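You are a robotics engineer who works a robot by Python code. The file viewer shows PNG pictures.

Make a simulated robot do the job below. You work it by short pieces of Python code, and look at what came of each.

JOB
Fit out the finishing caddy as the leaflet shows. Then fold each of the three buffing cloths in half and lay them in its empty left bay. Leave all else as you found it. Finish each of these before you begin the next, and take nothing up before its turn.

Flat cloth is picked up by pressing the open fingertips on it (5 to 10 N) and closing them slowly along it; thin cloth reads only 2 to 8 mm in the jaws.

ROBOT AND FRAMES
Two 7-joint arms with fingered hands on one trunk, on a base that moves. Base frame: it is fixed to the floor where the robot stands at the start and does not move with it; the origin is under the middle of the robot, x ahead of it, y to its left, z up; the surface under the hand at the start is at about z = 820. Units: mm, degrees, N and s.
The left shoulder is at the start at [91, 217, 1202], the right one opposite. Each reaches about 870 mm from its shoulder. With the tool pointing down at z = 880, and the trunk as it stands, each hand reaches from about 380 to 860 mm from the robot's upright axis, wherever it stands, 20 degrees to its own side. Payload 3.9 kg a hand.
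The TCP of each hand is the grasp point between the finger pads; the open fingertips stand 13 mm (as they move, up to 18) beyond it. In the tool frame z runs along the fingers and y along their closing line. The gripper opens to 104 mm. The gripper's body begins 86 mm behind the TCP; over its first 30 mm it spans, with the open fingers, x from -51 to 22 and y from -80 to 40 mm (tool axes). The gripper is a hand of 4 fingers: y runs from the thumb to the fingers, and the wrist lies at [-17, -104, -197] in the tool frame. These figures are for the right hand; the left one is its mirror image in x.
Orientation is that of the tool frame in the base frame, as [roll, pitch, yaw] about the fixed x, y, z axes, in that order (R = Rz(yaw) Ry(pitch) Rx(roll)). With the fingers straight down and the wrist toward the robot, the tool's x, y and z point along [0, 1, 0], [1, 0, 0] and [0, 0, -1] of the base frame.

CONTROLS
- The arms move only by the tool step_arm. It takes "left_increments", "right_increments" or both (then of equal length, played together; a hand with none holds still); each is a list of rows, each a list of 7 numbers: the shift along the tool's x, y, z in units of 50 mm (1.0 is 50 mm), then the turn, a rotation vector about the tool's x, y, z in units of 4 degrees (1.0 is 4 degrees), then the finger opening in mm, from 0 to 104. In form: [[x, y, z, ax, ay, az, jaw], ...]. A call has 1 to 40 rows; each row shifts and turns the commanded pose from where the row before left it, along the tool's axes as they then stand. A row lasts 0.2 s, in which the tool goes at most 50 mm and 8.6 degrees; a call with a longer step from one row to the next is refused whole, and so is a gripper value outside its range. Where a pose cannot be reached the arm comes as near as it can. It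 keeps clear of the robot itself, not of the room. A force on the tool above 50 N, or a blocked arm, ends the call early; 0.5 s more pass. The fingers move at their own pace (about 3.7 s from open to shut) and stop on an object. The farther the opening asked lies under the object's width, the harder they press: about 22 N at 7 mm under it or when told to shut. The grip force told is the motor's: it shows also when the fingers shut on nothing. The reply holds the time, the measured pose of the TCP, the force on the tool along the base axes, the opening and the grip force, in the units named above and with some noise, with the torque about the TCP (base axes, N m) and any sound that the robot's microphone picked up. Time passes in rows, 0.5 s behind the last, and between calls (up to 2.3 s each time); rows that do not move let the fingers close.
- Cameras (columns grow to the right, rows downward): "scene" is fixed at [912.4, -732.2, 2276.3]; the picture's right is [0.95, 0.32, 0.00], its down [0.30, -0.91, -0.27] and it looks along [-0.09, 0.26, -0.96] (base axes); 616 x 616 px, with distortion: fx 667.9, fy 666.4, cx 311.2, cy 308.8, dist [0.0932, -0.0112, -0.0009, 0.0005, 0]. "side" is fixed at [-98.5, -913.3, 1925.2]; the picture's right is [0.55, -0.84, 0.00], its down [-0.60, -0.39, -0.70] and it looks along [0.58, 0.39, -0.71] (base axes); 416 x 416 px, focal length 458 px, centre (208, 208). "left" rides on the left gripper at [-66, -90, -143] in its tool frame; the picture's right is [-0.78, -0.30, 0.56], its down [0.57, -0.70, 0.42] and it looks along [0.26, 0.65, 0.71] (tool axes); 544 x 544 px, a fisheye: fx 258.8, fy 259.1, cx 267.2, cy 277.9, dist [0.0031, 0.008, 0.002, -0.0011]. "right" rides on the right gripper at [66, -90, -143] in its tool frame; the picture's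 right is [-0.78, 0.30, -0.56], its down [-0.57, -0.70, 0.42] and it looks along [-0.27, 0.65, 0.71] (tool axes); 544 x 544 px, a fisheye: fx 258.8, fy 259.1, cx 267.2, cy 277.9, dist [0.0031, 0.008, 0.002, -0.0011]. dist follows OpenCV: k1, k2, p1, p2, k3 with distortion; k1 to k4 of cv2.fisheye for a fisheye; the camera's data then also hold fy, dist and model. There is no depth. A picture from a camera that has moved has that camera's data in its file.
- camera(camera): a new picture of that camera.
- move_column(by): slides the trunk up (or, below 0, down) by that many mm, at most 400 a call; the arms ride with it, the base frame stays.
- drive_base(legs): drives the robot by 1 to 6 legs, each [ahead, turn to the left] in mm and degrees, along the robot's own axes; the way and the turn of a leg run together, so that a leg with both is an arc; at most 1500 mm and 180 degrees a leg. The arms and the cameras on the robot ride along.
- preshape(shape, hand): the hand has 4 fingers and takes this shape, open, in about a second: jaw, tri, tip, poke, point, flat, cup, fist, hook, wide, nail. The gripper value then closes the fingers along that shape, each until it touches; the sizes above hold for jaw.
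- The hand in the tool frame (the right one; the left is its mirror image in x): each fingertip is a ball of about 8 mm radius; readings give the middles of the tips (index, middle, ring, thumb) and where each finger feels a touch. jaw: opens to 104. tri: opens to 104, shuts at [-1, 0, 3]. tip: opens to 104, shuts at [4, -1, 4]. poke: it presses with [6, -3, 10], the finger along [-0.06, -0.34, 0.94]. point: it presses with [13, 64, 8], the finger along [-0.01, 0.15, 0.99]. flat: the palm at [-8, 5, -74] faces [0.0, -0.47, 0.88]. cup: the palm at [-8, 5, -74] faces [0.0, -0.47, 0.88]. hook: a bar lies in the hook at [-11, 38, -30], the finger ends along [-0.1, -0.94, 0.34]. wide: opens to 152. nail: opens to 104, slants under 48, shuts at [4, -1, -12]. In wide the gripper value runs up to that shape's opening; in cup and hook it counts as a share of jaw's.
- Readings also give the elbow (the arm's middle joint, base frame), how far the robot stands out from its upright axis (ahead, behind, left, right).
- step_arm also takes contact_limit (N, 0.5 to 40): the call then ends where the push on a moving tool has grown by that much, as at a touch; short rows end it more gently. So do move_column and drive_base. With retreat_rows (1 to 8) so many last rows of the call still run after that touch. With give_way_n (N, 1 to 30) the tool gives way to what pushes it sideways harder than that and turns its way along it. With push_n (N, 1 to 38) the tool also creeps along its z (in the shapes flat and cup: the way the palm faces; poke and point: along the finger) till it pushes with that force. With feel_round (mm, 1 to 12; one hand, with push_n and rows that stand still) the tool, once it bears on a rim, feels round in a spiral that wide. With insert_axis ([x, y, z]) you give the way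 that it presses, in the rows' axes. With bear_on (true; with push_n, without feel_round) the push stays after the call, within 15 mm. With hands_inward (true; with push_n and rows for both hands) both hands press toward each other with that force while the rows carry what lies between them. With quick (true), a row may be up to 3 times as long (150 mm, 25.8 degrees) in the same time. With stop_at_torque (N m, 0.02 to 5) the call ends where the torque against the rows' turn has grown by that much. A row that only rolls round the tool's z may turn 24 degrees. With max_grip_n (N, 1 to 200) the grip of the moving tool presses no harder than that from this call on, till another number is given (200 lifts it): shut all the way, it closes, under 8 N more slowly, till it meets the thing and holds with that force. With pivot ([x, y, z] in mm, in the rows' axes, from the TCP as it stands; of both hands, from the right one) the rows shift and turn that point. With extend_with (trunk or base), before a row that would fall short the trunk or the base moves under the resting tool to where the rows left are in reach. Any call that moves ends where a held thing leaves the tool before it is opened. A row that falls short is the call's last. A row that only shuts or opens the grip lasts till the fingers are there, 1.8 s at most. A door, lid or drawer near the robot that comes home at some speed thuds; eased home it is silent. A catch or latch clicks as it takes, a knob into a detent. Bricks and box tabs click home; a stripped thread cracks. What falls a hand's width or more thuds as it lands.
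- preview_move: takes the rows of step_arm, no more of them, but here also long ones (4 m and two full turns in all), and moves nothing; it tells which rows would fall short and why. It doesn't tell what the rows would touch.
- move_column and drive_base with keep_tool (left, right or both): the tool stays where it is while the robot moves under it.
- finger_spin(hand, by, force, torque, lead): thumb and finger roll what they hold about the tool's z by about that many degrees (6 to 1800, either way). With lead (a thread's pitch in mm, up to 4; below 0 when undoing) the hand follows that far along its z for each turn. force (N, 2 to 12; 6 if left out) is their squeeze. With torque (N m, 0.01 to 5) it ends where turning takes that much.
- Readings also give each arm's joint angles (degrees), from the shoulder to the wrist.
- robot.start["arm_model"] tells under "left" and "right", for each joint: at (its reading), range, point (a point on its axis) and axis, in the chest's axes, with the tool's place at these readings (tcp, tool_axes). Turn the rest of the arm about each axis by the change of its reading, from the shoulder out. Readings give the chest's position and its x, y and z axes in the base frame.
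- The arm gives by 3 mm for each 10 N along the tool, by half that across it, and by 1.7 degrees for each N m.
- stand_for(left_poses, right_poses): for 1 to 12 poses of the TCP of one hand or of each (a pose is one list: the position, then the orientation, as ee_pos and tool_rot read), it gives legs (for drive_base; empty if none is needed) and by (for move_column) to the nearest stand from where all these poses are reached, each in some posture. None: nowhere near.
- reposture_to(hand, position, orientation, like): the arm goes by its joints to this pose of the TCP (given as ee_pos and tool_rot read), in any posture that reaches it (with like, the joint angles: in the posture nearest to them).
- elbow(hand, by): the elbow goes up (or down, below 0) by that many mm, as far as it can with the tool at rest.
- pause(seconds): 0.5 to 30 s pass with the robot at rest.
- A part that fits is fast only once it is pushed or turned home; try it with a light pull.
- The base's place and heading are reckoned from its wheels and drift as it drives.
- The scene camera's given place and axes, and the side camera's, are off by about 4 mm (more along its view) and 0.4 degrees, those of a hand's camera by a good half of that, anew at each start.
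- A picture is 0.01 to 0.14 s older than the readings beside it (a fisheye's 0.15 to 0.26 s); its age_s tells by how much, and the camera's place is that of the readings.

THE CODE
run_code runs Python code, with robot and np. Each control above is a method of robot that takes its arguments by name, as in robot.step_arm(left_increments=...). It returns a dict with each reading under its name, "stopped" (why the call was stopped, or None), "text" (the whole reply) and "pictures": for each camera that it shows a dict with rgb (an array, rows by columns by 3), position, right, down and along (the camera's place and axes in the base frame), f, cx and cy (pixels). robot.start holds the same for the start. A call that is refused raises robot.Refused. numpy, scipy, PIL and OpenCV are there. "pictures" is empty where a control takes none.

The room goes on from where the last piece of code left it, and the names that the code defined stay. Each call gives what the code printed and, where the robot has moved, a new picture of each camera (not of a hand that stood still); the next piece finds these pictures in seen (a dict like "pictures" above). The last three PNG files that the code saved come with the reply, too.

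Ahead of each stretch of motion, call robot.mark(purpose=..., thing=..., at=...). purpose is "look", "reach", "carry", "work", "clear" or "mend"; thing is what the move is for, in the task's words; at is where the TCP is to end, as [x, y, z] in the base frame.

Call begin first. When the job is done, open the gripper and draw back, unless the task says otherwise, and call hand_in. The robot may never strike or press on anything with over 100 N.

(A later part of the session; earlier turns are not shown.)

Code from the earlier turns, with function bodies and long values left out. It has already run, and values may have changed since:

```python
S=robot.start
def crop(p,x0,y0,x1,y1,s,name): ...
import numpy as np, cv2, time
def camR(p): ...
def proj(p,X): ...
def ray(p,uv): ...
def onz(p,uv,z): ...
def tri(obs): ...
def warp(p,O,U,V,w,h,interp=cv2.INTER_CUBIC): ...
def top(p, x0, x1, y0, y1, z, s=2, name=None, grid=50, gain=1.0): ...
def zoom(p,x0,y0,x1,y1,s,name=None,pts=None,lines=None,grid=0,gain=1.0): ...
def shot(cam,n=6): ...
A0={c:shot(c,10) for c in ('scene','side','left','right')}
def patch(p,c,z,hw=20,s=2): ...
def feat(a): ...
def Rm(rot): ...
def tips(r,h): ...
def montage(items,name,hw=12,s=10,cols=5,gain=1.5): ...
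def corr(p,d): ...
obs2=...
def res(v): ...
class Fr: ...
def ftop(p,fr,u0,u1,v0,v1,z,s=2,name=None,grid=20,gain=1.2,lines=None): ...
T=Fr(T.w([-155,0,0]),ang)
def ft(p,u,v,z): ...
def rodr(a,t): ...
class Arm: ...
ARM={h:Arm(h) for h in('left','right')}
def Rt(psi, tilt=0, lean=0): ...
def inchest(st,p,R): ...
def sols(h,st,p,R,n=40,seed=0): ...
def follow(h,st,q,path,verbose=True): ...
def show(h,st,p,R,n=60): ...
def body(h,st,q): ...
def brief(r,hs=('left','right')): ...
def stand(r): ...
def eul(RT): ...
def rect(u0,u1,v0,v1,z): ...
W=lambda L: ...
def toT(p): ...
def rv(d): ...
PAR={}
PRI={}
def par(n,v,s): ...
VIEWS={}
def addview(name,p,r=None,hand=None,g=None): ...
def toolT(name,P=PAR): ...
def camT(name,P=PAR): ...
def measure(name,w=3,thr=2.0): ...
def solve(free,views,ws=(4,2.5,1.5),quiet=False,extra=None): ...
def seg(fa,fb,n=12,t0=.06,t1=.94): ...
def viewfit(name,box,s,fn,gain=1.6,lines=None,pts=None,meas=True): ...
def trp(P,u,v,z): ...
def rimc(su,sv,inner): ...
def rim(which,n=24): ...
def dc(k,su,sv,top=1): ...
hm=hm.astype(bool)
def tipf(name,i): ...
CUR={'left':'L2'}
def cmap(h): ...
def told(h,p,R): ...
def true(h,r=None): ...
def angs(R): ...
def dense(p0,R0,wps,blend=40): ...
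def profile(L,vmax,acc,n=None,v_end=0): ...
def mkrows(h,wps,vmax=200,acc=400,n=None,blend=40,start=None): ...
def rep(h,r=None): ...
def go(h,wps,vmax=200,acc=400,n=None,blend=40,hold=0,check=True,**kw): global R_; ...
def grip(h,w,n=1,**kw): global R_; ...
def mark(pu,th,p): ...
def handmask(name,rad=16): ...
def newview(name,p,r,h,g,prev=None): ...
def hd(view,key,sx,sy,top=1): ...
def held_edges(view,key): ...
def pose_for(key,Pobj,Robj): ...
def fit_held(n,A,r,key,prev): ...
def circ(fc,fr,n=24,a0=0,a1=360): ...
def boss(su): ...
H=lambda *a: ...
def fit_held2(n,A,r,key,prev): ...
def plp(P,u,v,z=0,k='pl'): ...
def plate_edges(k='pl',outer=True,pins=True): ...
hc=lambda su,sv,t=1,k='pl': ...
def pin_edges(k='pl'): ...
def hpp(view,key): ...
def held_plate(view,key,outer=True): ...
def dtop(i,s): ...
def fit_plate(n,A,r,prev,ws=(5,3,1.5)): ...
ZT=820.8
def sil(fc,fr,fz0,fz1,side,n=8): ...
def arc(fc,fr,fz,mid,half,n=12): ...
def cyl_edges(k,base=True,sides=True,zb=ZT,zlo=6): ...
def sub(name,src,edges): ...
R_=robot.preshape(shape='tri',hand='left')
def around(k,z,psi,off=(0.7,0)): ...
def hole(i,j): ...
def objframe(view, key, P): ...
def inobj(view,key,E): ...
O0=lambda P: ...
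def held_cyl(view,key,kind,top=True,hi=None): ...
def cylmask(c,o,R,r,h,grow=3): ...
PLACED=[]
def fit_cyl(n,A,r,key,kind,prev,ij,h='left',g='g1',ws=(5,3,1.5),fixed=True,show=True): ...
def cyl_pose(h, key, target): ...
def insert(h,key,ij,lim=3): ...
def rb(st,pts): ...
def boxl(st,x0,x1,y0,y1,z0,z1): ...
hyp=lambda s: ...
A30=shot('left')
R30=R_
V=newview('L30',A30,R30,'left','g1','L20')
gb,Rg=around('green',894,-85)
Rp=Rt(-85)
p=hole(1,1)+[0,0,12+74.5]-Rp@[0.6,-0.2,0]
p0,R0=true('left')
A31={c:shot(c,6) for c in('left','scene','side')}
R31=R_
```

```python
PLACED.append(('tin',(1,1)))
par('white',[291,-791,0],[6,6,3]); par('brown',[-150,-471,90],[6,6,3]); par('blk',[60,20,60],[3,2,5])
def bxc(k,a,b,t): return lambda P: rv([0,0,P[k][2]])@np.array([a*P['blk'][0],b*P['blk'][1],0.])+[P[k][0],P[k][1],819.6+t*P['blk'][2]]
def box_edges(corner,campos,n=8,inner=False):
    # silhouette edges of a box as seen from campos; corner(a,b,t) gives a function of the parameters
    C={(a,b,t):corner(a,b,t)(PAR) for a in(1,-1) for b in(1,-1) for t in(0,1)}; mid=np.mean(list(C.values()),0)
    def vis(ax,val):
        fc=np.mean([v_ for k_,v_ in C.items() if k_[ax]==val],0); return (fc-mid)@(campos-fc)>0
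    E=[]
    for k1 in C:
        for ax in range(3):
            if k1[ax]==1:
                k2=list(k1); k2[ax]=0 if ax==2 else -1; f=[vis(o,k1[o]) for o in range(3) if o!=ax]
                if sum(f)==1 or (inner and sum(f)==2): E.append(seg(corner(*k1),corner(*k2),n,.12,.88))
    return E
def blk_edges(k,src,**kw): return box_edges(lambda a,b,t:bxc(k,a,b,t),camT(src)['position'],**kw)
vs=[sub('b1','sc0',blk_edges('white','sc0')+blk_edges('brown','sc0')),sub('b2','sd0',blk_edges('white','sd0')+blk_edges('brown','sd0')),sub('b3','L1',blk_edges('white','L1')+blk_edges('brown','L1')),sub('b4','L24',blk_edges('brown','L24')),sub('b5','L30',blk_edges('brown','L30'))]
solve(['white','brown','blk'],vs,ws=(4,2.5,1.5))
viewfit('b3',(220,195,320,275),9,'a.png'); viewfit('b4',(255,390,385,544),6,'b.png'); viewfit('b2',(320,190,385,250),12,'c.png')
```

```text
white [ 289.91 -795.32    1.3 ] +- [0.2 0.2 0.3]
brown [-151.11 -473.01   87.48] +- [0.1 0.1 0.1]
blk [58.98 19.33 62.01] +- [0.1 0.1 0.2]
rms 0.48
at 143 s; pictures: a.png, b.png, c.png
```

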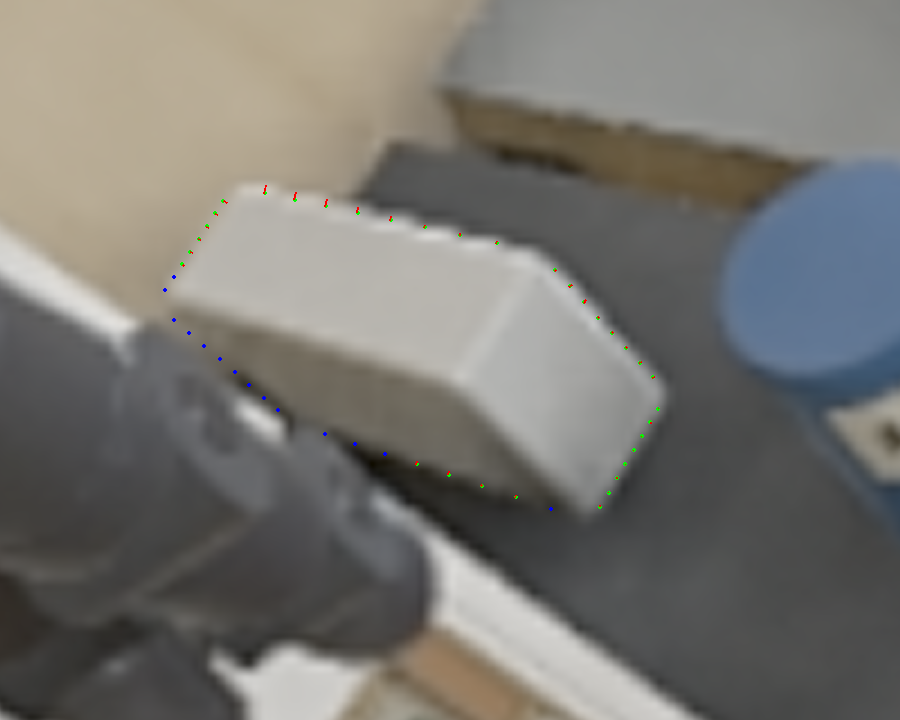

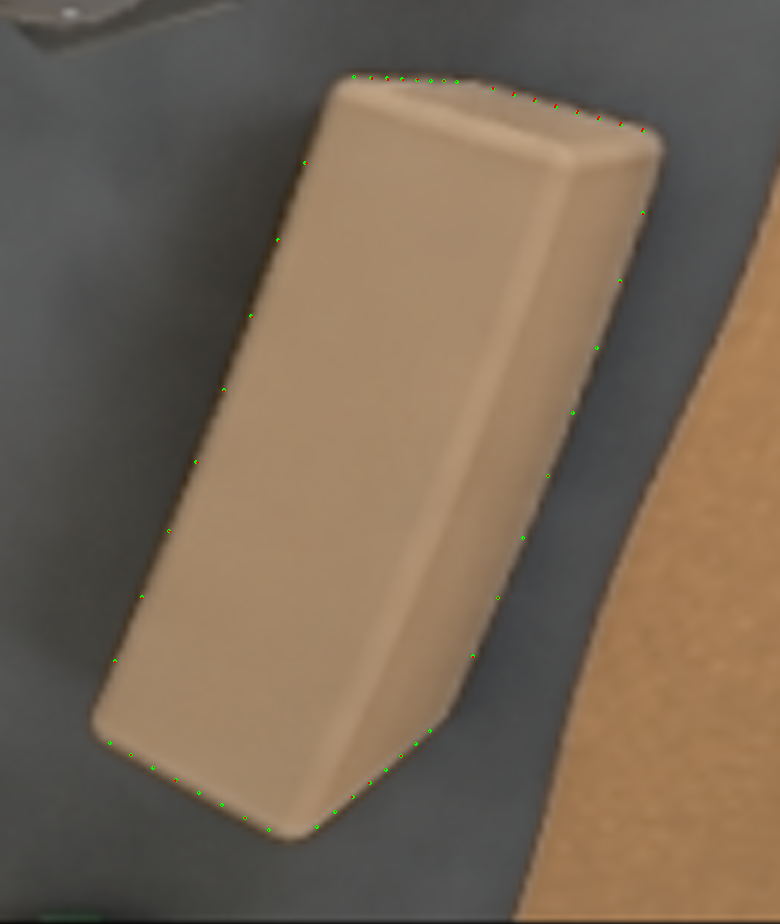

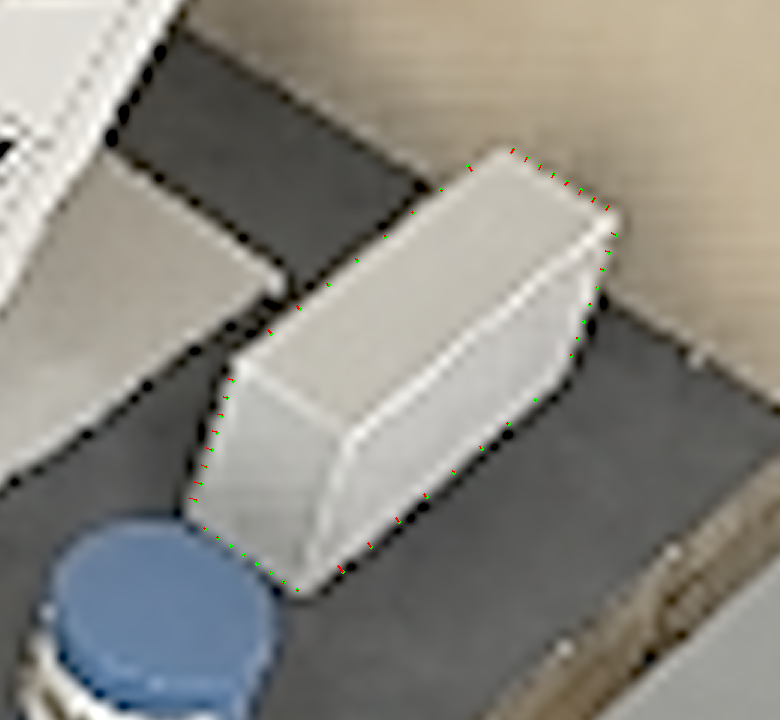

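```python
def best(h,st,p,R,n=14,branch=-1):
    a=ARM[h]; rng=np.random.default_rng(1); pc,Rc=inchest(st,p,R); out=[]
    for i in range(n):
        q0=np.array([rng.uniform(0,100),rng.uniform(0,120),rng.uniform(-110,0),rng.uniform(30,130),rng.uniform(0,150),rng.uniform(-90,-20),rng.uniform(-90,90)])
        q,e,Ps=a.ik(pc,Rc,q0,30)
        if e<1 and q[5]*branch>0: out.append((min((q-a.rg[:,0]).min(),(a.rg[:,1]-q).min()),q))
    return max(out,key=lambda t:t[0]) if out else (-1,None)
tasks=[('blue',(135,-822,894),Rt(0)),('blue in',(-72,-101,902),Rt(85)),('white',(287,-795,872),Rt(1)),('white up',(287,-795,960),Rt(1)),('white in',(-77,-180,879),Rt(0)),('brown',(-151,-473,872),Rt(87.5)),('brown up',(-151,-473,930),Rt(87.5)),('brown in',(77,-180,879),Rt(0))]
for st in [(-470,-410,8,0),(-500,-390,10,0),(-505,-385,18,0),(-490,-395,0,0),(-520,-385,20,0),(-510,-420,12,0)]:
    print(st)
    for nm,p,R in tasks:
        m,q=best('right',st,p,R); print('   %-9s %3.0f'%(nm,m),None if q is None else q.round(0))
```

```text
(-470, -410, 8, 0)
   blue       39 [  2.  43.  12. 105.  39. -75.  10.]
   blue in    39 [ 77.  16. -81.  96.  62. -49.  24.]
   white      68 [ 57.  71. -72.  70.  76. -36.  27.]
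   white up   68 [ 63.  78. -70.  76.  80. -45.  25.]
   white in   18 [ 78.  10. -91. 105.  41. -97. 121.]
   brown       0 [-61. 137.  24. 144.  22.  -2.  47.]
   brown up   -1 None
   brown in   36 [ 82.  13. -90.  83.  45. -79. 105.]
(-500, -390, 10, 0)
   blue       46 [ -0.  63.   3.  98.  53. -61.  18.]
   blue in    45 [ 76.  22. -80.  98.  65. -48.  21.]
   white      54 [ 65.  68. -84.  56.  94. -33.  14.]
   white up   61 [ 71.  75. -81.  63.  93. -42.  15.]
   white in   33 [ 113.   14. -113.  110.   65.  -68.  139.]
   brown       1 [-45. 146.  29. 142. 156.  -4. -65.]
   brown up   -1 None
   brown in   38 [  98.   18. -109.   86.   61.  -64.  113.]
(-505, -385, 18, 0)
   blue       44 [ -7.  49.  25.  99.  46. -71.   7.]
   blue in    40 [ 50.  22. -57. 104.  49. -68.  11.]
   white      60 [ 52.  80. -73.  62.  93. -32.  14.]
   white up   64 [ 44.  83. -48.  67.  84. -48.  14.]
   white in   26 [ 112.   23. -117.  118.   63.  -69.  144.]
   brown      -1 None
   brown up   -1 None
   brown in   36 [ 78.  32. -90.  94.  44. -79. 107.]
(-490, -395, 0, 0)
   blue       48 [ 19.  63. -18.  96.  53. -59.  22.]
   blue in    31 [ 82.   8. -82.  88.  71. -45.  15.]
   white      43 [ 69.  50. -79.  45.  89. -38.  10.]
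   white up   51 [ 77.  58. -82.  53.  91. -44.  13.]
   white in   22 [ 80.   5. -90.  99.  40. -93. 115.]
   brown       1 [-65. 146.  45. 141.  97.  -9. -17.]
   brown up    0 [-64. 135.  57. 144. 111. -23. -25.]
   brown in   26 [ 84.   3. -90.  72.  46. -74.  98.]
(-520, -385, 20, 0)
   blue       44 [ -7.  49.  27.  96.  46. -71.   5.]
   blue in    40 [ 49.  24. -55. 104.  50. -68.  10.]
   white      54 [ 52.  79. -72.  56.  97. -33.   9.]
   white up   60 [ 59.  86. -72.  62.  97. -41.  11.]
   white in   26 [ 103.   29. -112.  118.   58.  -75.  139.]
   brown      -1 None
   brown up   -1 None
   brown in   37 [ 77.  35. -89.  94.  44. -78. 106.]
(-510, -420, 12, 0)
   blue       44 [  2.  51.  10. 100.  43. -70.  14.]
   blue in    42 [ 77.  19. -79.  91.  66. -47.  19.]
   white      58 [ 65.  69. -86.  60.  90. -32.  21.]
   white up   64 [ 71.  76. -82.  66.  90. -41.  21.]
   white in   33 [ 114.   11. -114.  105.   68.  -66.  137.]
   brown       0 [ -14.   -4.  -12.  144.   31. -113.  -52.]
   brown up    0 [-28. 146.  26. 144. 164. -11. -60.]
   brown in   39 [ 82.  16. -90.  78.  47. -76. 102.]
at 143 s; pictures: none, as the robot has not moved
```

```python
tasks=[('blue',(135,-822,894),Rt(-10)),('blue in',(-72,-101,902),Rt(85)),('white',(287,-795,872),Rt(1)),('white in',(-77,-180,879),Rt(0)),('brown',(-151,-473,872),Rt(87.5)),('brown up',(-130,-460,930),Rt(80)),('brown in',(77,-180,879),Rt(0))]
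for st in [(-505,-370,0,0),(-515,-388,0,0),(-500,-396,-5,0),(-500,-396,-10,0),(-530,-380,5,0),(-515,-388,5,60)]:
    print(st)
    for nm,p,R in tasks:
        m,q=best('right',st,p,R); print('   %-9s %3.0f'%(nm,m),None if q is None else q.round(0))
for st in [(-587,-346,-30,0),(-535,-376,-30,0),(-535,-376,-40,0)]:
    print(st,'left blue',best('left',st,(135,-822,894),Rt(-50)))
```

```text
(-505, -370, 0, 0)
   blue       53 [ 23.  63. -21.  91.  48. -60.  31.]
   blue in    36 [ 81.  13. -82.  91.  72. -45.  12.]
   white      -1 None
   white in   23 [ 79.  10. -91. 103.  39. -92. 114.]
   brown       3 [ 123.   65. -144.  141.  127.   -3.  -45.]
   brown up    4 [-56. 138.  50. 140. 116. -18. -23.]
   brown in   31 [ 83.   8. -90.  75.  46. -72.  97.]
(-515, -388, 0, 0)
   blue       54 [ 25.  61. -24.  90.  46. -61.  33.]
   blue in    32 [ 83.   9. -82.  84.  76. -45.   9.]
   white      -1 None
   white in   25 [ 80.   7. -90.  98.  40. -90. 113.]
   brown       6 [ 122.   60. -139.  138.  142.   -3.  -55.]
   brown up    3 [   8.   22.  -19.  141.   55. -102.  -24.]
   brown in   26 [ 85.   3. -91.  68.  49. -70.  95.]
(-500, -396, -5, 0)
   blue       53 [ 32.  59. -31.  91.  45. -61.  36.]
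   blue in    24 [ 86.   1. -83.  80.  78. -44.   8.]
   white      -1 None
   white in   22 [ 81.  -1. -90.  93.  40. -90. 111.]
   brown       5 [  9.  38. -32. 139.  62. -85. -30.]
   brown up    5 [  10.   16.  -25.  139.   50. -105.  -25.]
   brown in   17 [ 85.  -6. -89.  61.  48. -70.  92.]
(-500, -396, -10, 0)
   blue       57 [ 43.  57. -44.  87.  48. -58.  38.]
   blue in    17 [ 92.  -6. -85.  73.  87. -40.   3.]
   white      -1 None
   white in   16 [ 81.  -7. -90.  89.  39. -88. 108.]
   brown       9 [ 15.  34. -37. 135.  62. -86. -31.]
   brown up    9 [  14.   12.  -29.  135.   49. -106.  -27.]
   brown in    8 [ 87. -15. -89.  52.  49. -67.  88.]
(-530, -380, 5, 0)
   blue       55 [ 19.  66. -18.  89.  49. -59.  32.]
   blue in    40 [ 79.  17. -80.  89.  73. -46.  11.]
   white      -1 None
   white in   33 [ 113.   11. -114.  105.   65.  -64.  133.]
   brown       4 [ -2.  43. -17. 140.  66. -84. -33.]
   brown up    1 [  6.  41. -15. 143.  66. -89. -19.]
   brown in   35 [ 83.  12. -90.  73.  47. -71.  96.]
(-515, -388, 5, 60)
   blue       55 [ 14.  61. -19.  89.  43. -54.  35.]
   blue in    36 [ 76.  13. -87.  85.  68. -40.  13.]
   white      -1 None
   white in   29 [ 101.    6. -114.   99.   56.  -69.  135.]
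   brown       7 [ -6.  44. -25. 137.  59. -75. -37.]
   brown up    3 [ -0.  42. -22. 141.  58. -80. -23.]
   brown in   30 [ 79.   7. -95.  68.  44. -67. 100.]
(-587, -346, -30, 0) left blue (-1, None)
(-535, -376, -30, 0) left blue (-1, None)
(-535, -376, -40, 0) left blue (np.float64(45.01177506522248), array([ 82.78013531,  26.2795922 , -93.20842246,  47.01177507,  78.39307794, -39.73227803,  38.90790777]))
at 143 s; pictures: none, as the robot has not moved
```

```python
st2=(-497,-356,17,0); qR=np.array(R_['right_joint angles'])
for s_ in (0,.5,1):
    stx=(-587+90*s_,-346-10*s_-9*np.sin(np.pi*s_),-30+47*s_,0); print({k:v_.round(0).astype(int).tolist() for k,v_ in body('right',stx,qR).items()})
for tgt,like in (((70,-825,1000),[5,70,-20,105,55,-60,25]),((100,-830,990),[20,70,-30,105,55,-60,25])):
    pc,Rc=inchest(st2,tgt,Rt(-10)); q1,e,_=ARM['right'].ik(pc,Rc,like); print(q1.round(0),e)
    for s_ in np.linspace(0,1,11):
        b=body('right',st2,qR+(q1-qR)*s_); print({k:v_.round(0).astype(int).tolist() for k,v_ in b.items()})
```

```text
{'tcp': [-495, -862, 1066], 'fing': [-442, -906, 1063], 'thumb': [-554, -828, 1062], 'cam': [-541, -758, 1208], 'wrist': [-595, -822, 1262], 'elbow': [-740, -735, 963]}
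{'tcp': [-252, -796, 1066], 'fing': [-186, -816, 1063], 'thumb': [-320, -789, 1062], 'cam': [-336, -720, 1208], 'wrist': [-359, -800, 1262], 'elbow': [-527, -778, 963]}
{'tcp': [-57, -641, 1066], 'fing': [11, -632, 1063], 'thumb': [-122, -661, 1062], 'cam': [-164, -603, 1208], 'wrist': [-154, -687, 1262], 'elbow': [-317, -733, 963]}
[-43.  71.  44. 115.  65. -64.  30.] 0.024618039988527973
{'tcp': [-57, -641, 1066], 'fing': [11, -632, 1063], 'thumb': [-122, -661, 1062], 'cam': [-164, -603, 1208], 'wrist': [-154, -687, 1262], 'elbow': [-317, -733, 963]}
{'tcp': [-40, -597, 1105], 'fing': [17, -563, 1122], 'thumb': [-89, -640, 1084], 'cam': [-186, -617, 1212], 'wrist': [-159, -694, 1268], 'elbow': [-330, -750, 976]}
{'tcp': [-36, -557, 1163], 'fing': [2, -512, 1198], 'thumb': [-63, -607, 1125], 'cam': [-192, -630, 1219], 'wrist': [-159, -706, 1274], 'elbow': [-342, -766, 991]}
{'tcp': [-35, -538, 1234], 'fing': [-14, -498, 1286], 'thumb': [-43, -582, 1182], 'cam': [-185, -639, 1232], 'wrist': [-154, -721, 1280], 'elbow': [-352, -780, 1007]}
{'tcp': [-21, -553, 1305], 'fing': [-10, -527, 1368], 'thumb': [-18, -583, 1244], 'cam': [-167, -646, 1252], 'wrist': [-144, -738, 1284], 'elbow': [-362, -793, 1024]}
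{'tcp': [16, -601, 1355], 'fing': [24, -591, 1423], 'thumb': [19, -615, 1289], 'cam': [-137, -656, 1274], 'wrist': [-129, -755, 1284], 'elbow': [-370, -804, 1042]}
{'tcp': [70, -669, 1362], 'fing': [85, -675, 1429], 'thumb': [67, -671, 1294], 'cam': [-95, -674, 1287], 'wrist': [-109, -773, 1279], 'elbow': [-376, -814, 1061]}
{'tcp': [125, -741, 1314], 'fing': [151, -758, 1375], 'thumb': [107, -733, 1248], 'cam': [-48, -698, 1280], 'wrist': [-88, -789, 1268], 'elbow': [-381, -822, 1081]}
{'tcp': [153, -796, 1218], 'fing': [195, -821, 1267], 'thumb': [115, -782, 1163], 'cam': [-10, -722, 1246], 'wrist': [-68, -803, 1250], 'elbow': [-384, -829, 1101]}
{'tcp': [136, -824, 1102], 'fing': [193, -852, 1129], 'thumb': [79, -808, 1068], 'cam': [6, -738, 1194], 'wrist': [-49, -815, 1225], 'elbow': [-384, -834, 1121]}
{'tcp': [70, -825, 1000], 'fing': [135, -849, 997], 'thumb': [3, -813, 997], 'cam': [-7, -744, 1143], 'wrist': [-36, -823, 1197], 'elbow': [-383, -838, 1140]}
[-41.  78.  39. 108.  67. -59.  31.] 0.004506507512052551
{'tcp': [-57, -641, 1066], 'fing': [11, -632, 1063], 'thumb': [-122, -661, 1062], 'cam': [-164, -603, 1208], 'wrist': [-154, -687, 1262], 'elbow': [-317, -733, 963]}
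{'tcp': [-40, -597, 1104], 'fing': [18, -562, 1119], 'thumb': [-89, -640, 1084], 'cam': [-184, -617, 1213], 'wrist': [-155, -694, 1268], 'elbow': [-328, -752, 978]}
{'tcp': [-35, -556, 1159], 'fing': [4, -510, 1192], 'thumb': [-62, -607, 1122], 'cam': [-188, -632, 1221], 'wrist': [-151, -706, 1276], 'elbow': [-337, -769, 995]}
{'tcp': [-31, -536, 1227], 'fing': [-8, -494, 1277], 'thumb': [-39, -581, 1176], 'cam': [-178, -642, 1234], 'wrist': [-142, -721, 1282], 'elbow': [-346, -784, 1013]}
{'tcp': [-12, -547, 1296], 'fing': [1, -519, 1357], 'thumb': [-11, -578, 1235], 'cam': [-156, -648, 1252], 'wrist': [-127, -738, 1285], 'elbow': [-353, -798, 1033]}
{'tcp': [31, -590, 1344], 'fing': [42, -579, 1411], 'thumb': [32, -607, 1278], 'cam': [-122, -658, 1272], 'wrist': [-107, -755, 1284], 'elbow': [-359, -810, 1054]}
{'tcp': [91, -655, 1349], 'fing': [109, -659, 1416], 'thumb': [85, -659, 1282], 'cam': [-76, -673, 1283], 'wrist': [-84, -773, 1277], 'elbow': [-362, -820, 1075]}
{'tcp': [150, -726, 1301], 'fing': [180, -741, 1362], 'thumb': [129, -720, 1237], 'cam': [-26, -696, 1273], 'wrist': [-60, -789, 1264], 'elbow': [-364, -827, 1096]}
{'tcp': [181, -785, 1207], 'fing': [226, -808, 1254], 'thumb': [142, -773, 1153], 'cam': [15, -720, 1238], 'wrist': [-38, -804, 1243], 'elbow': [-364, -833, 1118]}
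{'tcp': [165, -820, 1091], 'fing': [223, -847, 1118], 'thumb': [108, -806, 1058], 'cam': [33, -739, 1185], 'wrist': [-19, -817, 1217], 'elbow': [-361, -838, 1139]}
{'tcp': [100, -830, 990], 'fing': [165, -854, 987], 'thumb': [33, -818, 987], 'cam': [23, -749, 1133], 'wrist': [-6, -828, 1187], 'elbow': [-357, -840, 1160]}
at 143 s; pictures: none, as the robot has not moved
```

```python
p0,R0=true('left'); mark('clear','green tin',[-25,-313,1090]); grip('left',62)
p0,R0=true('left')
go('left',[(p0+[0,0,90],R0,62,40),([-15,-310,1090],Rt(-60),104)],vmax=220,acc=350)
A32={c:shot(c,5) for c in('left','scene','side')}; R32=R_
mark('reach','blue tin',[135,-822,894])
R_=robot.drive_base(legs=[[90,47]]); print(R_['text']); print(stand(R_))
A33={c:shot(c,6) for c in('left','right','scene','side')}; R33=R_
```

```text
t 144.6 left T [  69.9 -103.4  900.6] ang [-84.73   0.96   0.75] F [-0.  -0.2  0.2] M [ 0.05 -0.01 -0.02] w 61.4 gf 0.0 | stopped: None
    q [16.3, 104.1, -38.3, 85.3, 145.0, -58.4, -82.1] elbow [-243.   39. 1244.] chest z 1182.9
    >> left_mean force: [-0.23, -0.3, 0.14]
    >> right_mean force: [0.39, -0.67, 0.09]
    >> left joints allow a turn about the tool's z of: [120.0, -60.0]
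    tips [[-9.9, 38.0, 3.3], [10.8, 39.0, 4.0], [29.8, -6.6, -55.4], [0.0, -40.4, 3.2]]
12 rows
t 147.4 left T [ -15.2 -310.1 1091. ] ang [-60.24  -0.04   0.42] F [-0.1  0.2  0.1] M [-0.02  0.   -0.02] w 95.5 gf 0.1 | stopped: None
    q [21.6, 132.0, -17.1, 127.3, 134.5, -37.9, -10.6] elbow [-313.    7. 1373.] chest z 1182.3
    >> left joints allow a turn about the tool's z of: [180.0, -20.0]
t: 155.4
left_ee_pos: [792.2, 213.3, 1090.1]
left_tool_rot: [-179.6, 0.1, 62.3]
left_ft_force: [0.2, -0.2, 0.2]
left_moment: [0.04, 0.03, -0.01]
left_width: 95.8
left_grasp_force: 0.0
left_shape: tri
left_fingertips: [[-12.7, 57.4, 2.8], [10.7, 58.6, 3.5], [30.2, -7.2, -54.9], [-0.2, -60.5, 0.7]]
left_joint angles: [22.3, 131.9, -18.0, 127.4, 134.9, -37.5, -11.2]
left_elbow: [370.0, 313.1, 1372.0]
right_ee_pos: [688.2, -515.8, 1066.0]
right_tool_rot: [179.5, 0.4, 93.0]
right_ft_force: [0.7, -0.3, -0.1]
right_moment: [0.05, 0.08, 0.04]
right_width: 103.6
right_grasp_force: 0.1
right_shape: jaw
right_fingertips: [[12.9, 58.4, 2.9], [-10.6, 60.4, 4.5], [-34.3, 59.1, -0.4], [-0.7, -60.0, 0.8]]
right_joint angles: [-4.6, 36.1, 58.4, 133.3, -117.2, 115.6, 172.7]
right_elbow: [415.0, -543.1, 962.8]
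trunk travel left (down, up): [-635.0, 305.0]
robot x, y, heading: [331.5, -131.7, 2.9]
stands out: [560.0, 240.0, 520.0, 520.0]
chest position: [331.6, -132.7, 1182.4]
chest axes: [[0.9987, 0.0508, 0.0003], [-0.0508, 0.9987, 0.0002], [-0.0003, -0.0003, 1.0]]
(np.float64(-501.41389745086724), np.float64(-356.2729493739105), np.float64(17.75038353543747), np.float64(-0.6000000000001364))
at 164 s; pictures: scene, right, left, side
```

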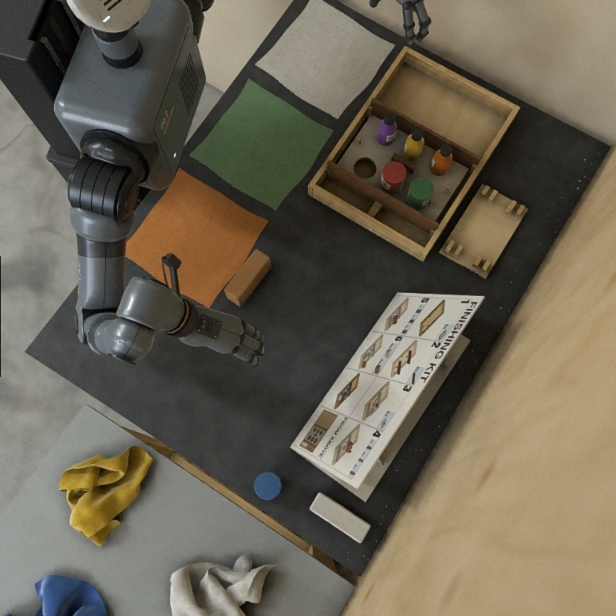

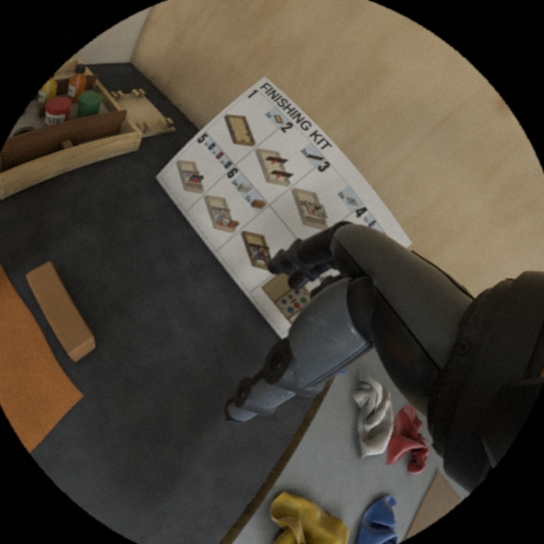

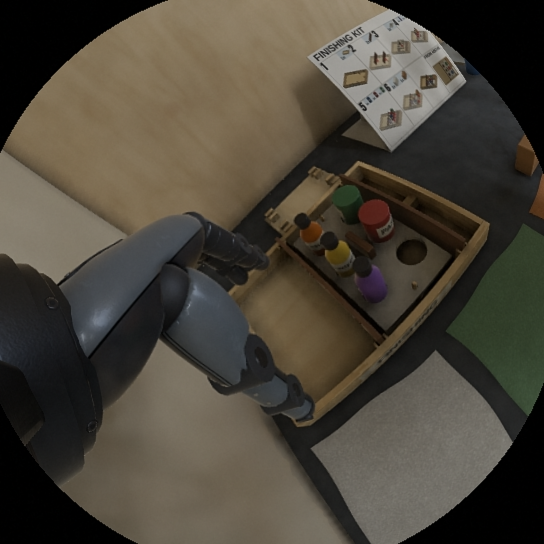

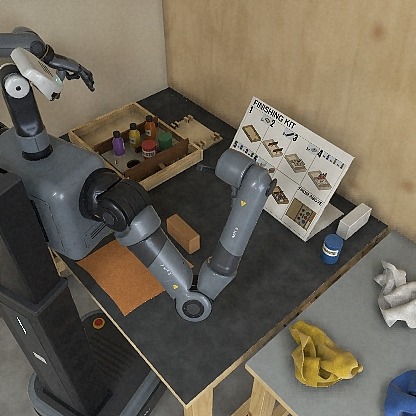

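```python
print([ (c,A33[c]['position']) for c in('left','right')], seen['left']['position'],seen['right']['position'])
V=newview('L33',A33['left'],R33,'left','g2'); V['mask']|=hm; PAR['EL33'][:]=[-2.5,-.5,2,-.3,-.2,.5]; PRI['EL33']=(PAR['EL33'].copy(),np.array([1.5,1.5,1.5,.2,.2,.2]))
V['pts']=[(lambda P:P['PTL'],(307.7,57),1.5),(lambda P:P['PwBL'],(311.5,448),1.5),(lambda P:P['PwBR'],(437,352),1.5),(lambda P:P['PgBL'],(447,331),1.5),(lambda P:P['PgBR'],(524.5,225),1.5),(lambda P:P['PlBL'],(390,151.5),1.5)]
V['meas']=[]
solve(['g2'],['L33'],ws=(0,))
V['edges']=rim('Fo Fi Ro Bo')+[circ(lambda P:plp(P,-P['pd'][2],P['pd'][4],k='ps'),lambda P:P['pd'][6],20)]
solve(['g2','EL33'],['L33'],ws=(3,1.5)); viewfit('L33',(220,20,544,544),2.3,'a.png')
# right camera: mount from its fingertips
V=addview('R33',A33['right'],R33,'right','g2'); V['mask']=hm[:,::-1]
tp,tR=toolT('R33'); viewfit('R33',(205,225,335,435),6,'b.png',pts=tp+V['tips']@tR.T,meas=False,gain=2)
viewfit('R33',(0,50,430,460),2.8,'c.png',pts=[PAR[k] for k in('PTL','PTR','PlBL','PlBR','PoBR')],lines=[rect(-157,157,-216.7,216.7,867.3)],meas=False)
```

```text
[('left', array([ 683.61666667,  195.68333333, 1234.        ])), ('right', array([ 594. , -453.6, 1209.1]))] [ 683.6  195.7 1234. ] [ 594.  -453.6 1209.1]
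g2 [ 2.08  4.89 -0.74] +- [1.6 2.  0.2]
rms 1.18
g2 [-0.57  2.65 -0.44] +- [2.2 2.3 0.2]
EL33 [-2.51 -0.46  2.41 -0.28 -0.25  0.48] +- [1.5 1.5 1.  0.1 0.1 0.2]
rms 0.62
at 164 s; pictures: a.png, b.png, c.png
```

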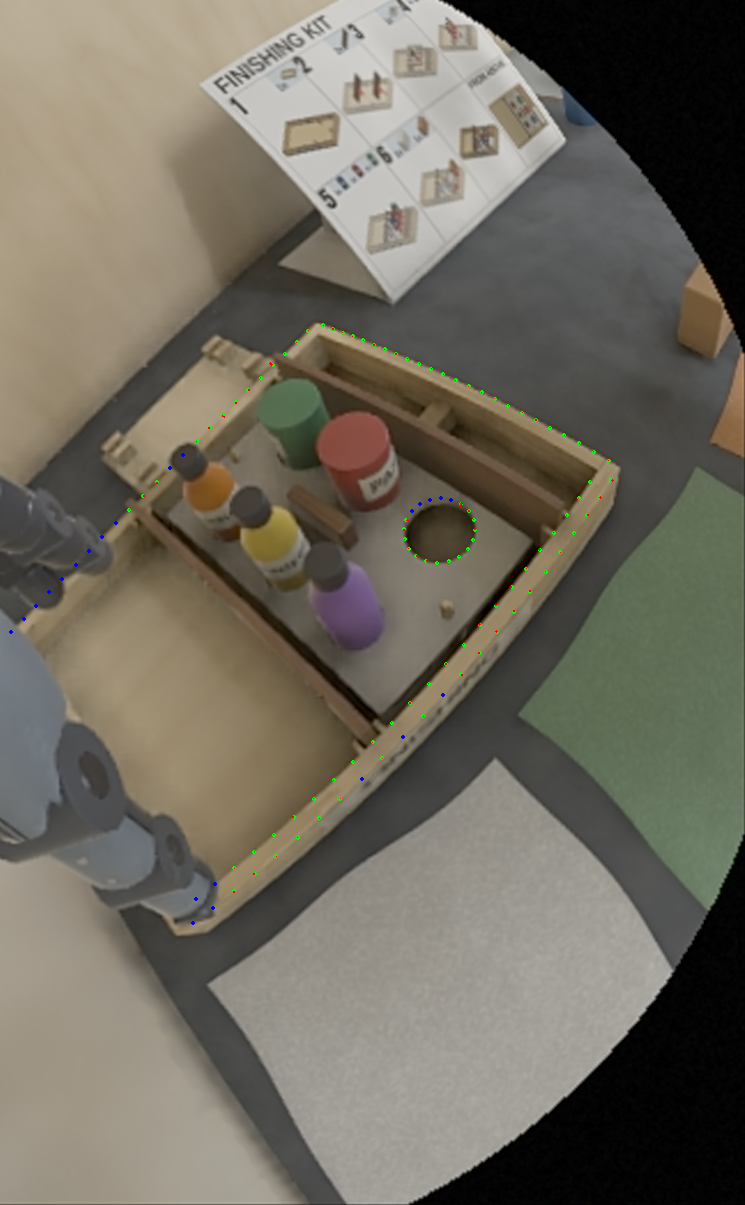

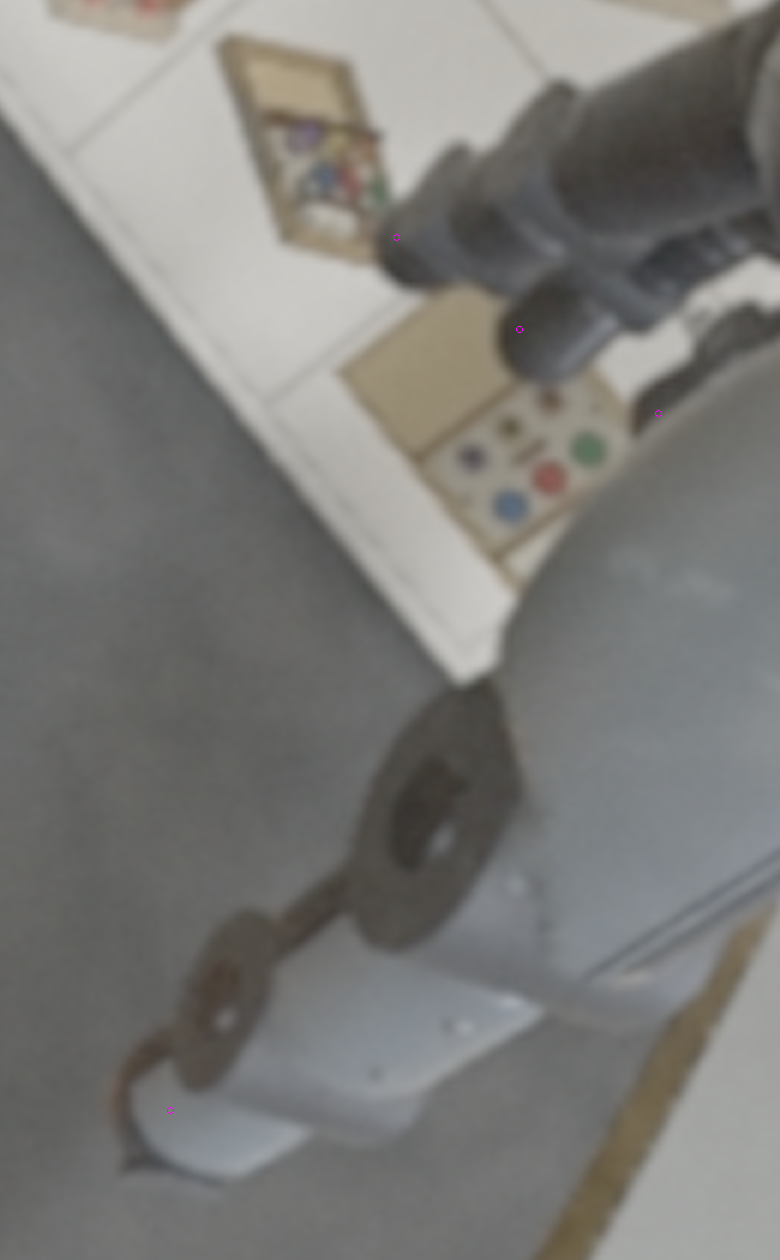

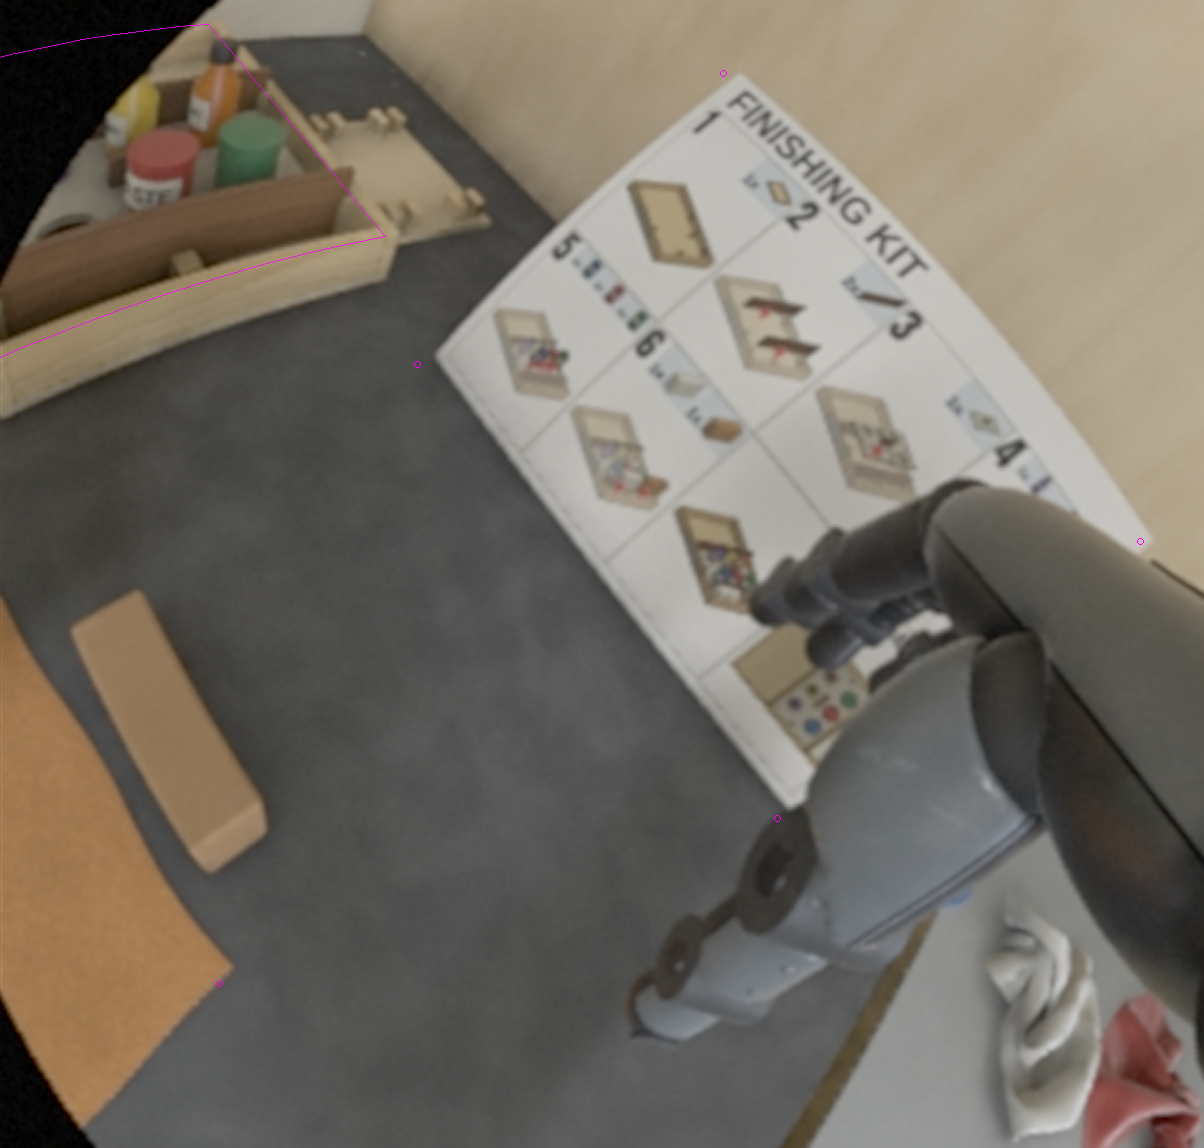

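```python
V=VIEWS['R33']
V['pts']=[(tipf('R33',0),(276.4,264.2),.8),(tipf('R33',1),(296.8,280),.8),(tipf('R33',3),(236.5,408.5),1.5),(lambda P:P['PTL'],(264.3,75.7),1.5),(lambda P:P['PlBL'],(155,177.1),1.5),(lambda P:P['PTR'],(412,244),1.5),(lambda P:P['PlBR'],(282.9,339.6),1.5),(lambda P:P['PoBR'],(84,395.4),1.),(rimc(1,-1,0),(142,133.2),1.)]
V['meas']=[]
V0=addview('R0',A0['right'],S,'right','g0'); V0['meas']=[]; V0['pts']=[(lambda P,k=k:P['P'+k],uv,.6) for k,c_,uv in obs2 if c_=='right' and k[0]!='t' and 'P'+k in PAR]
same=lambda P: np.r_[(P['ER33'][2]-P['ER0'][2])/1.,(P['ER33'][2]-P['ER1'][2])/1.]
solve(['mright','ER33','ER0','ER1'],['R33','R0','R1'],ws=(0,),extra=same)
V['edges']=blk_edges('brown','R33'); solve(['mright','ER33','ER0','ER1'],['R33','R0','R1'],ws=(2,1.5),extra=same)
CUR['right']='R33'; CUR['left']='L33'
st=stand(R_)
tgt=(105,-825,975); pt,Rt_=told('right',tgt,Rt(-10))
pc,Rc=inchest(st,pt,Rt_); q1,e,_=ARM['right'].ik(pc,Rc,[-20,70,20,105,60,-62,28]); print(q1.round(0),e)
qR=np.array(R_['right_joint angles'])
for s_ in (.6,.7,.8,.9,1):
    b=body('right',st,qR+(q1-qR)*s_); print({k:v_.round(0).astype(int).tolist() for k,v_ in b.items()})
R_=robot.preshape(shape='tri',hand='right')
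R_=robot.reposture_to(hand='right',position=T.w(pt).round(1).tolist(),orientation=eul(Rt_),like=q1.round(1).tolist()); rep('right')
A34=shot('right'); R34=R_
```

```text
mright [ 1.97 -1.03  0.44  0.5   0.16 -0.32] +- [0.8 0.9 1.  0.2 0.2 0.2]
ER33 [-3.5  -1.02 -0.37 -0.04  0.2   0.14] +- [1.6 1.3 1.1 0.2 0.2 0.2]
ER0 [ 0.    0.51 -0.61  0.08  0.02 -0.26] +- [1.  0.9 1.1 0.2 0.2 0.2]
ER1 [-0.07  0.71 -0.43  0.04  0.13  0.11] +- [0.8 1.2 1.2 0.2 0.2 0.2]
rms 0.46
mright [ 1.79 -0.71  0.95  0.47  0.18 -0.31] +- [0.8 0.9 0.9 0.2 0.2 0.2]
ER33 [-1.32  0.55 -1.   -0.1   0.17  0.08] +- [1.1 0.9 1.  0.2 0.2 0.2]
ER0 [-0.38  0.37 -0.76  0.11  0.   -0.24] +- [1.  0.9 1.1 0.2 0.2 0.2]
ER1 [-0.38  0.85 -0.74  0.1   0.1   0.13] +- [0.8 1.2 1.1 0.2 0.2 0.2]
rms 0.51
[-28.  70.  32. 106.  60. -65.  28.] 0.00037609175250147926
{'tcp': [103, -665, 1355], 'fing': [116, -674, 1422], 'thumb': [100, -665, 1287], 'cam': [-61, -668, 1278], 'wrist': [-76, -766, 1266], 'elbow': [-340, -803, 1045]}
{'tcp': [162, -737, 1299], 'fing': [187, -757, 1360], 'thumb': [144, -727, 1234], 'cam': [-11, -692, 1265], 'wrist': [-51, -782, 1251], 'elbow': [-342, -811, 1061]}
{'tcp': [192, -792, 1198], 'fing': [234, -818, 1246], 'thumb': [154, -776, 1143], 'cam': [30, -717, 1227], 'wrist': [-29, -798, 1229], 'elbow': [-343, -818, 1077]}
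{'tcp': [175, -820, 1078], 'fing': [232, -849, 1105], 'thumb': [119, -804, 1045], 'cam': [46, -734, 1171], 'wrist': [-10, -811, 1203], 'elbow': [-343, -824, 1093]}
{'tcp': [110, -824, 976], 'fing': [176, -847, 973], 'thumb': [43, -812, 973], 'cam': [32, -744, 1119], 'wrist': [4, -823, 1172], 'elbow': [-342, -828, 1109]}
t 172.2 right T [ 105.1 -825.6  975.3] ang [-9.91 -0.03 -0.05] F [ 0.6 -0.3  0. ] M [0.03 0.07 0.02] w 104.0 gf 0.2 | stopped: None
    q [-26.8, 69.4, 32.5, 106.4, 59.3, -66.3, 26.8] elbow [-341. -826. 1104.] chest z 1182.4
at 174 s; pictures: scene, right, side
```

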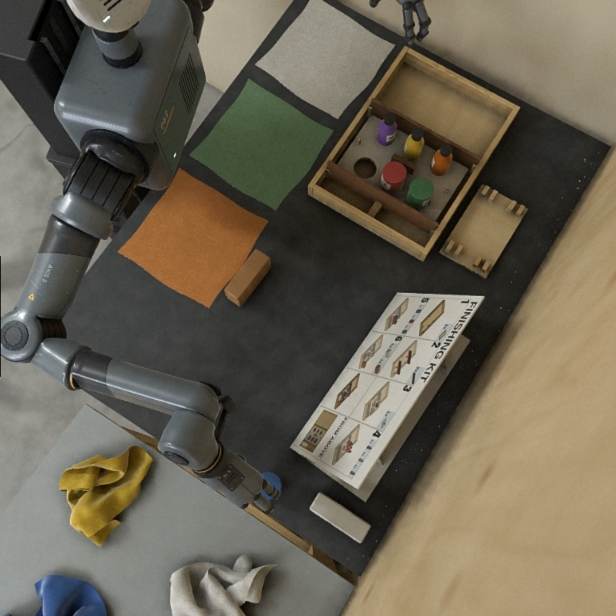

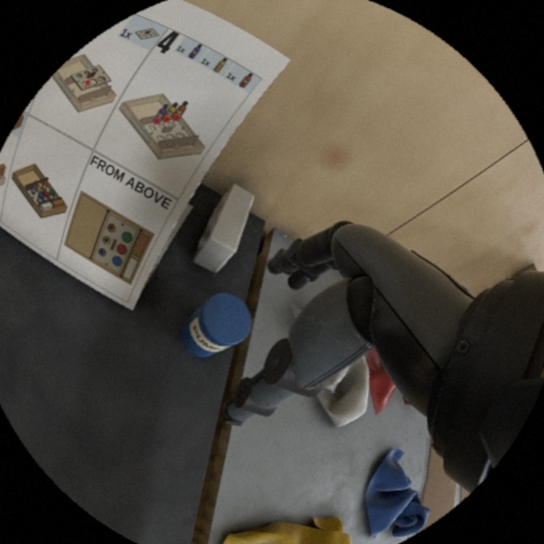

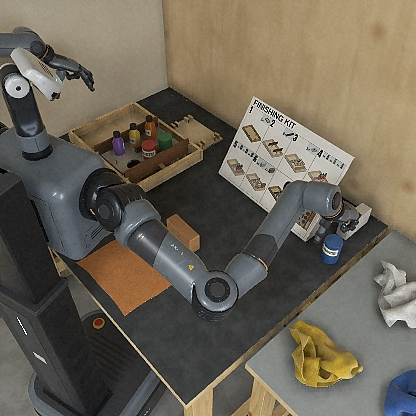

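```python
def handmask(name,rad=16):
    V=VIEWS[name]; m=np.zeros((544,544),np.uint8); mir=V['hand']=='right'
    f=(lambda q:(536-q[0],q[1]+4)) if mir else (lambda q:q)
    cv2.fillPoly(m,[np.array([f(q) for q in [(-10,245),(55,275),(125,232),(192,205),(215,222),(240,300),(278,345),(262,385),(238,394),(212,390),(160,345),(140,380),(108,400),(100,445),(60,495),(-10,495)]])],1)
    c=camT(name); tp,tR=toolT(name); uv=proj(c,tp+V['tips']@tR.T)
    for i,u_ in enumerate(uv):
        a=f((205,230) if i<3 else (250,362))
        cv2.line(m,a,(int(u_[0]),int(u_[1])),1,2*rad+(6 if i==3 else 0))
    V['mask']=m.astype(bool)
V=newview('R34',A34,R34,'right','g2','R33'); V['edges']=cyl_edges('blue')+blk_edges('white','R34')
V['pts']=[(lambda P:P['PTR'],(290,60),2.),(lambda P:P['PlBR'],(133.5,309.5),2.)]
solve(['ER34'],['R34'],ws=(5,2.5,1.5)); CUR['right']='R34'; print(true('right')[0],angs(true('right')[1]))
c=camT('R34')
viewfit('R34',(110,160,330,380),5,'a.png')
print('table corner',onz(c,[265,221.5],819.6).round(0),'wall/neighbour table',onz(c,[275,229],819.6).round(0))
```

```text
ER34 [-3.23 -1.22 -3.31 -0.34  0.21 -0.09] +- [0.3 0.5 0.6 0.2 0.1 0.1]
rms 0.61
[ 103.21173812 -827.37555011  972.98650231] [-10.08426398  -0.2675947   -0.05412202]
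table corner [ 384. -869.  820.] wall/neighbour table [ 381. -892.  820.]
at 174 s; pictures: a.png
```

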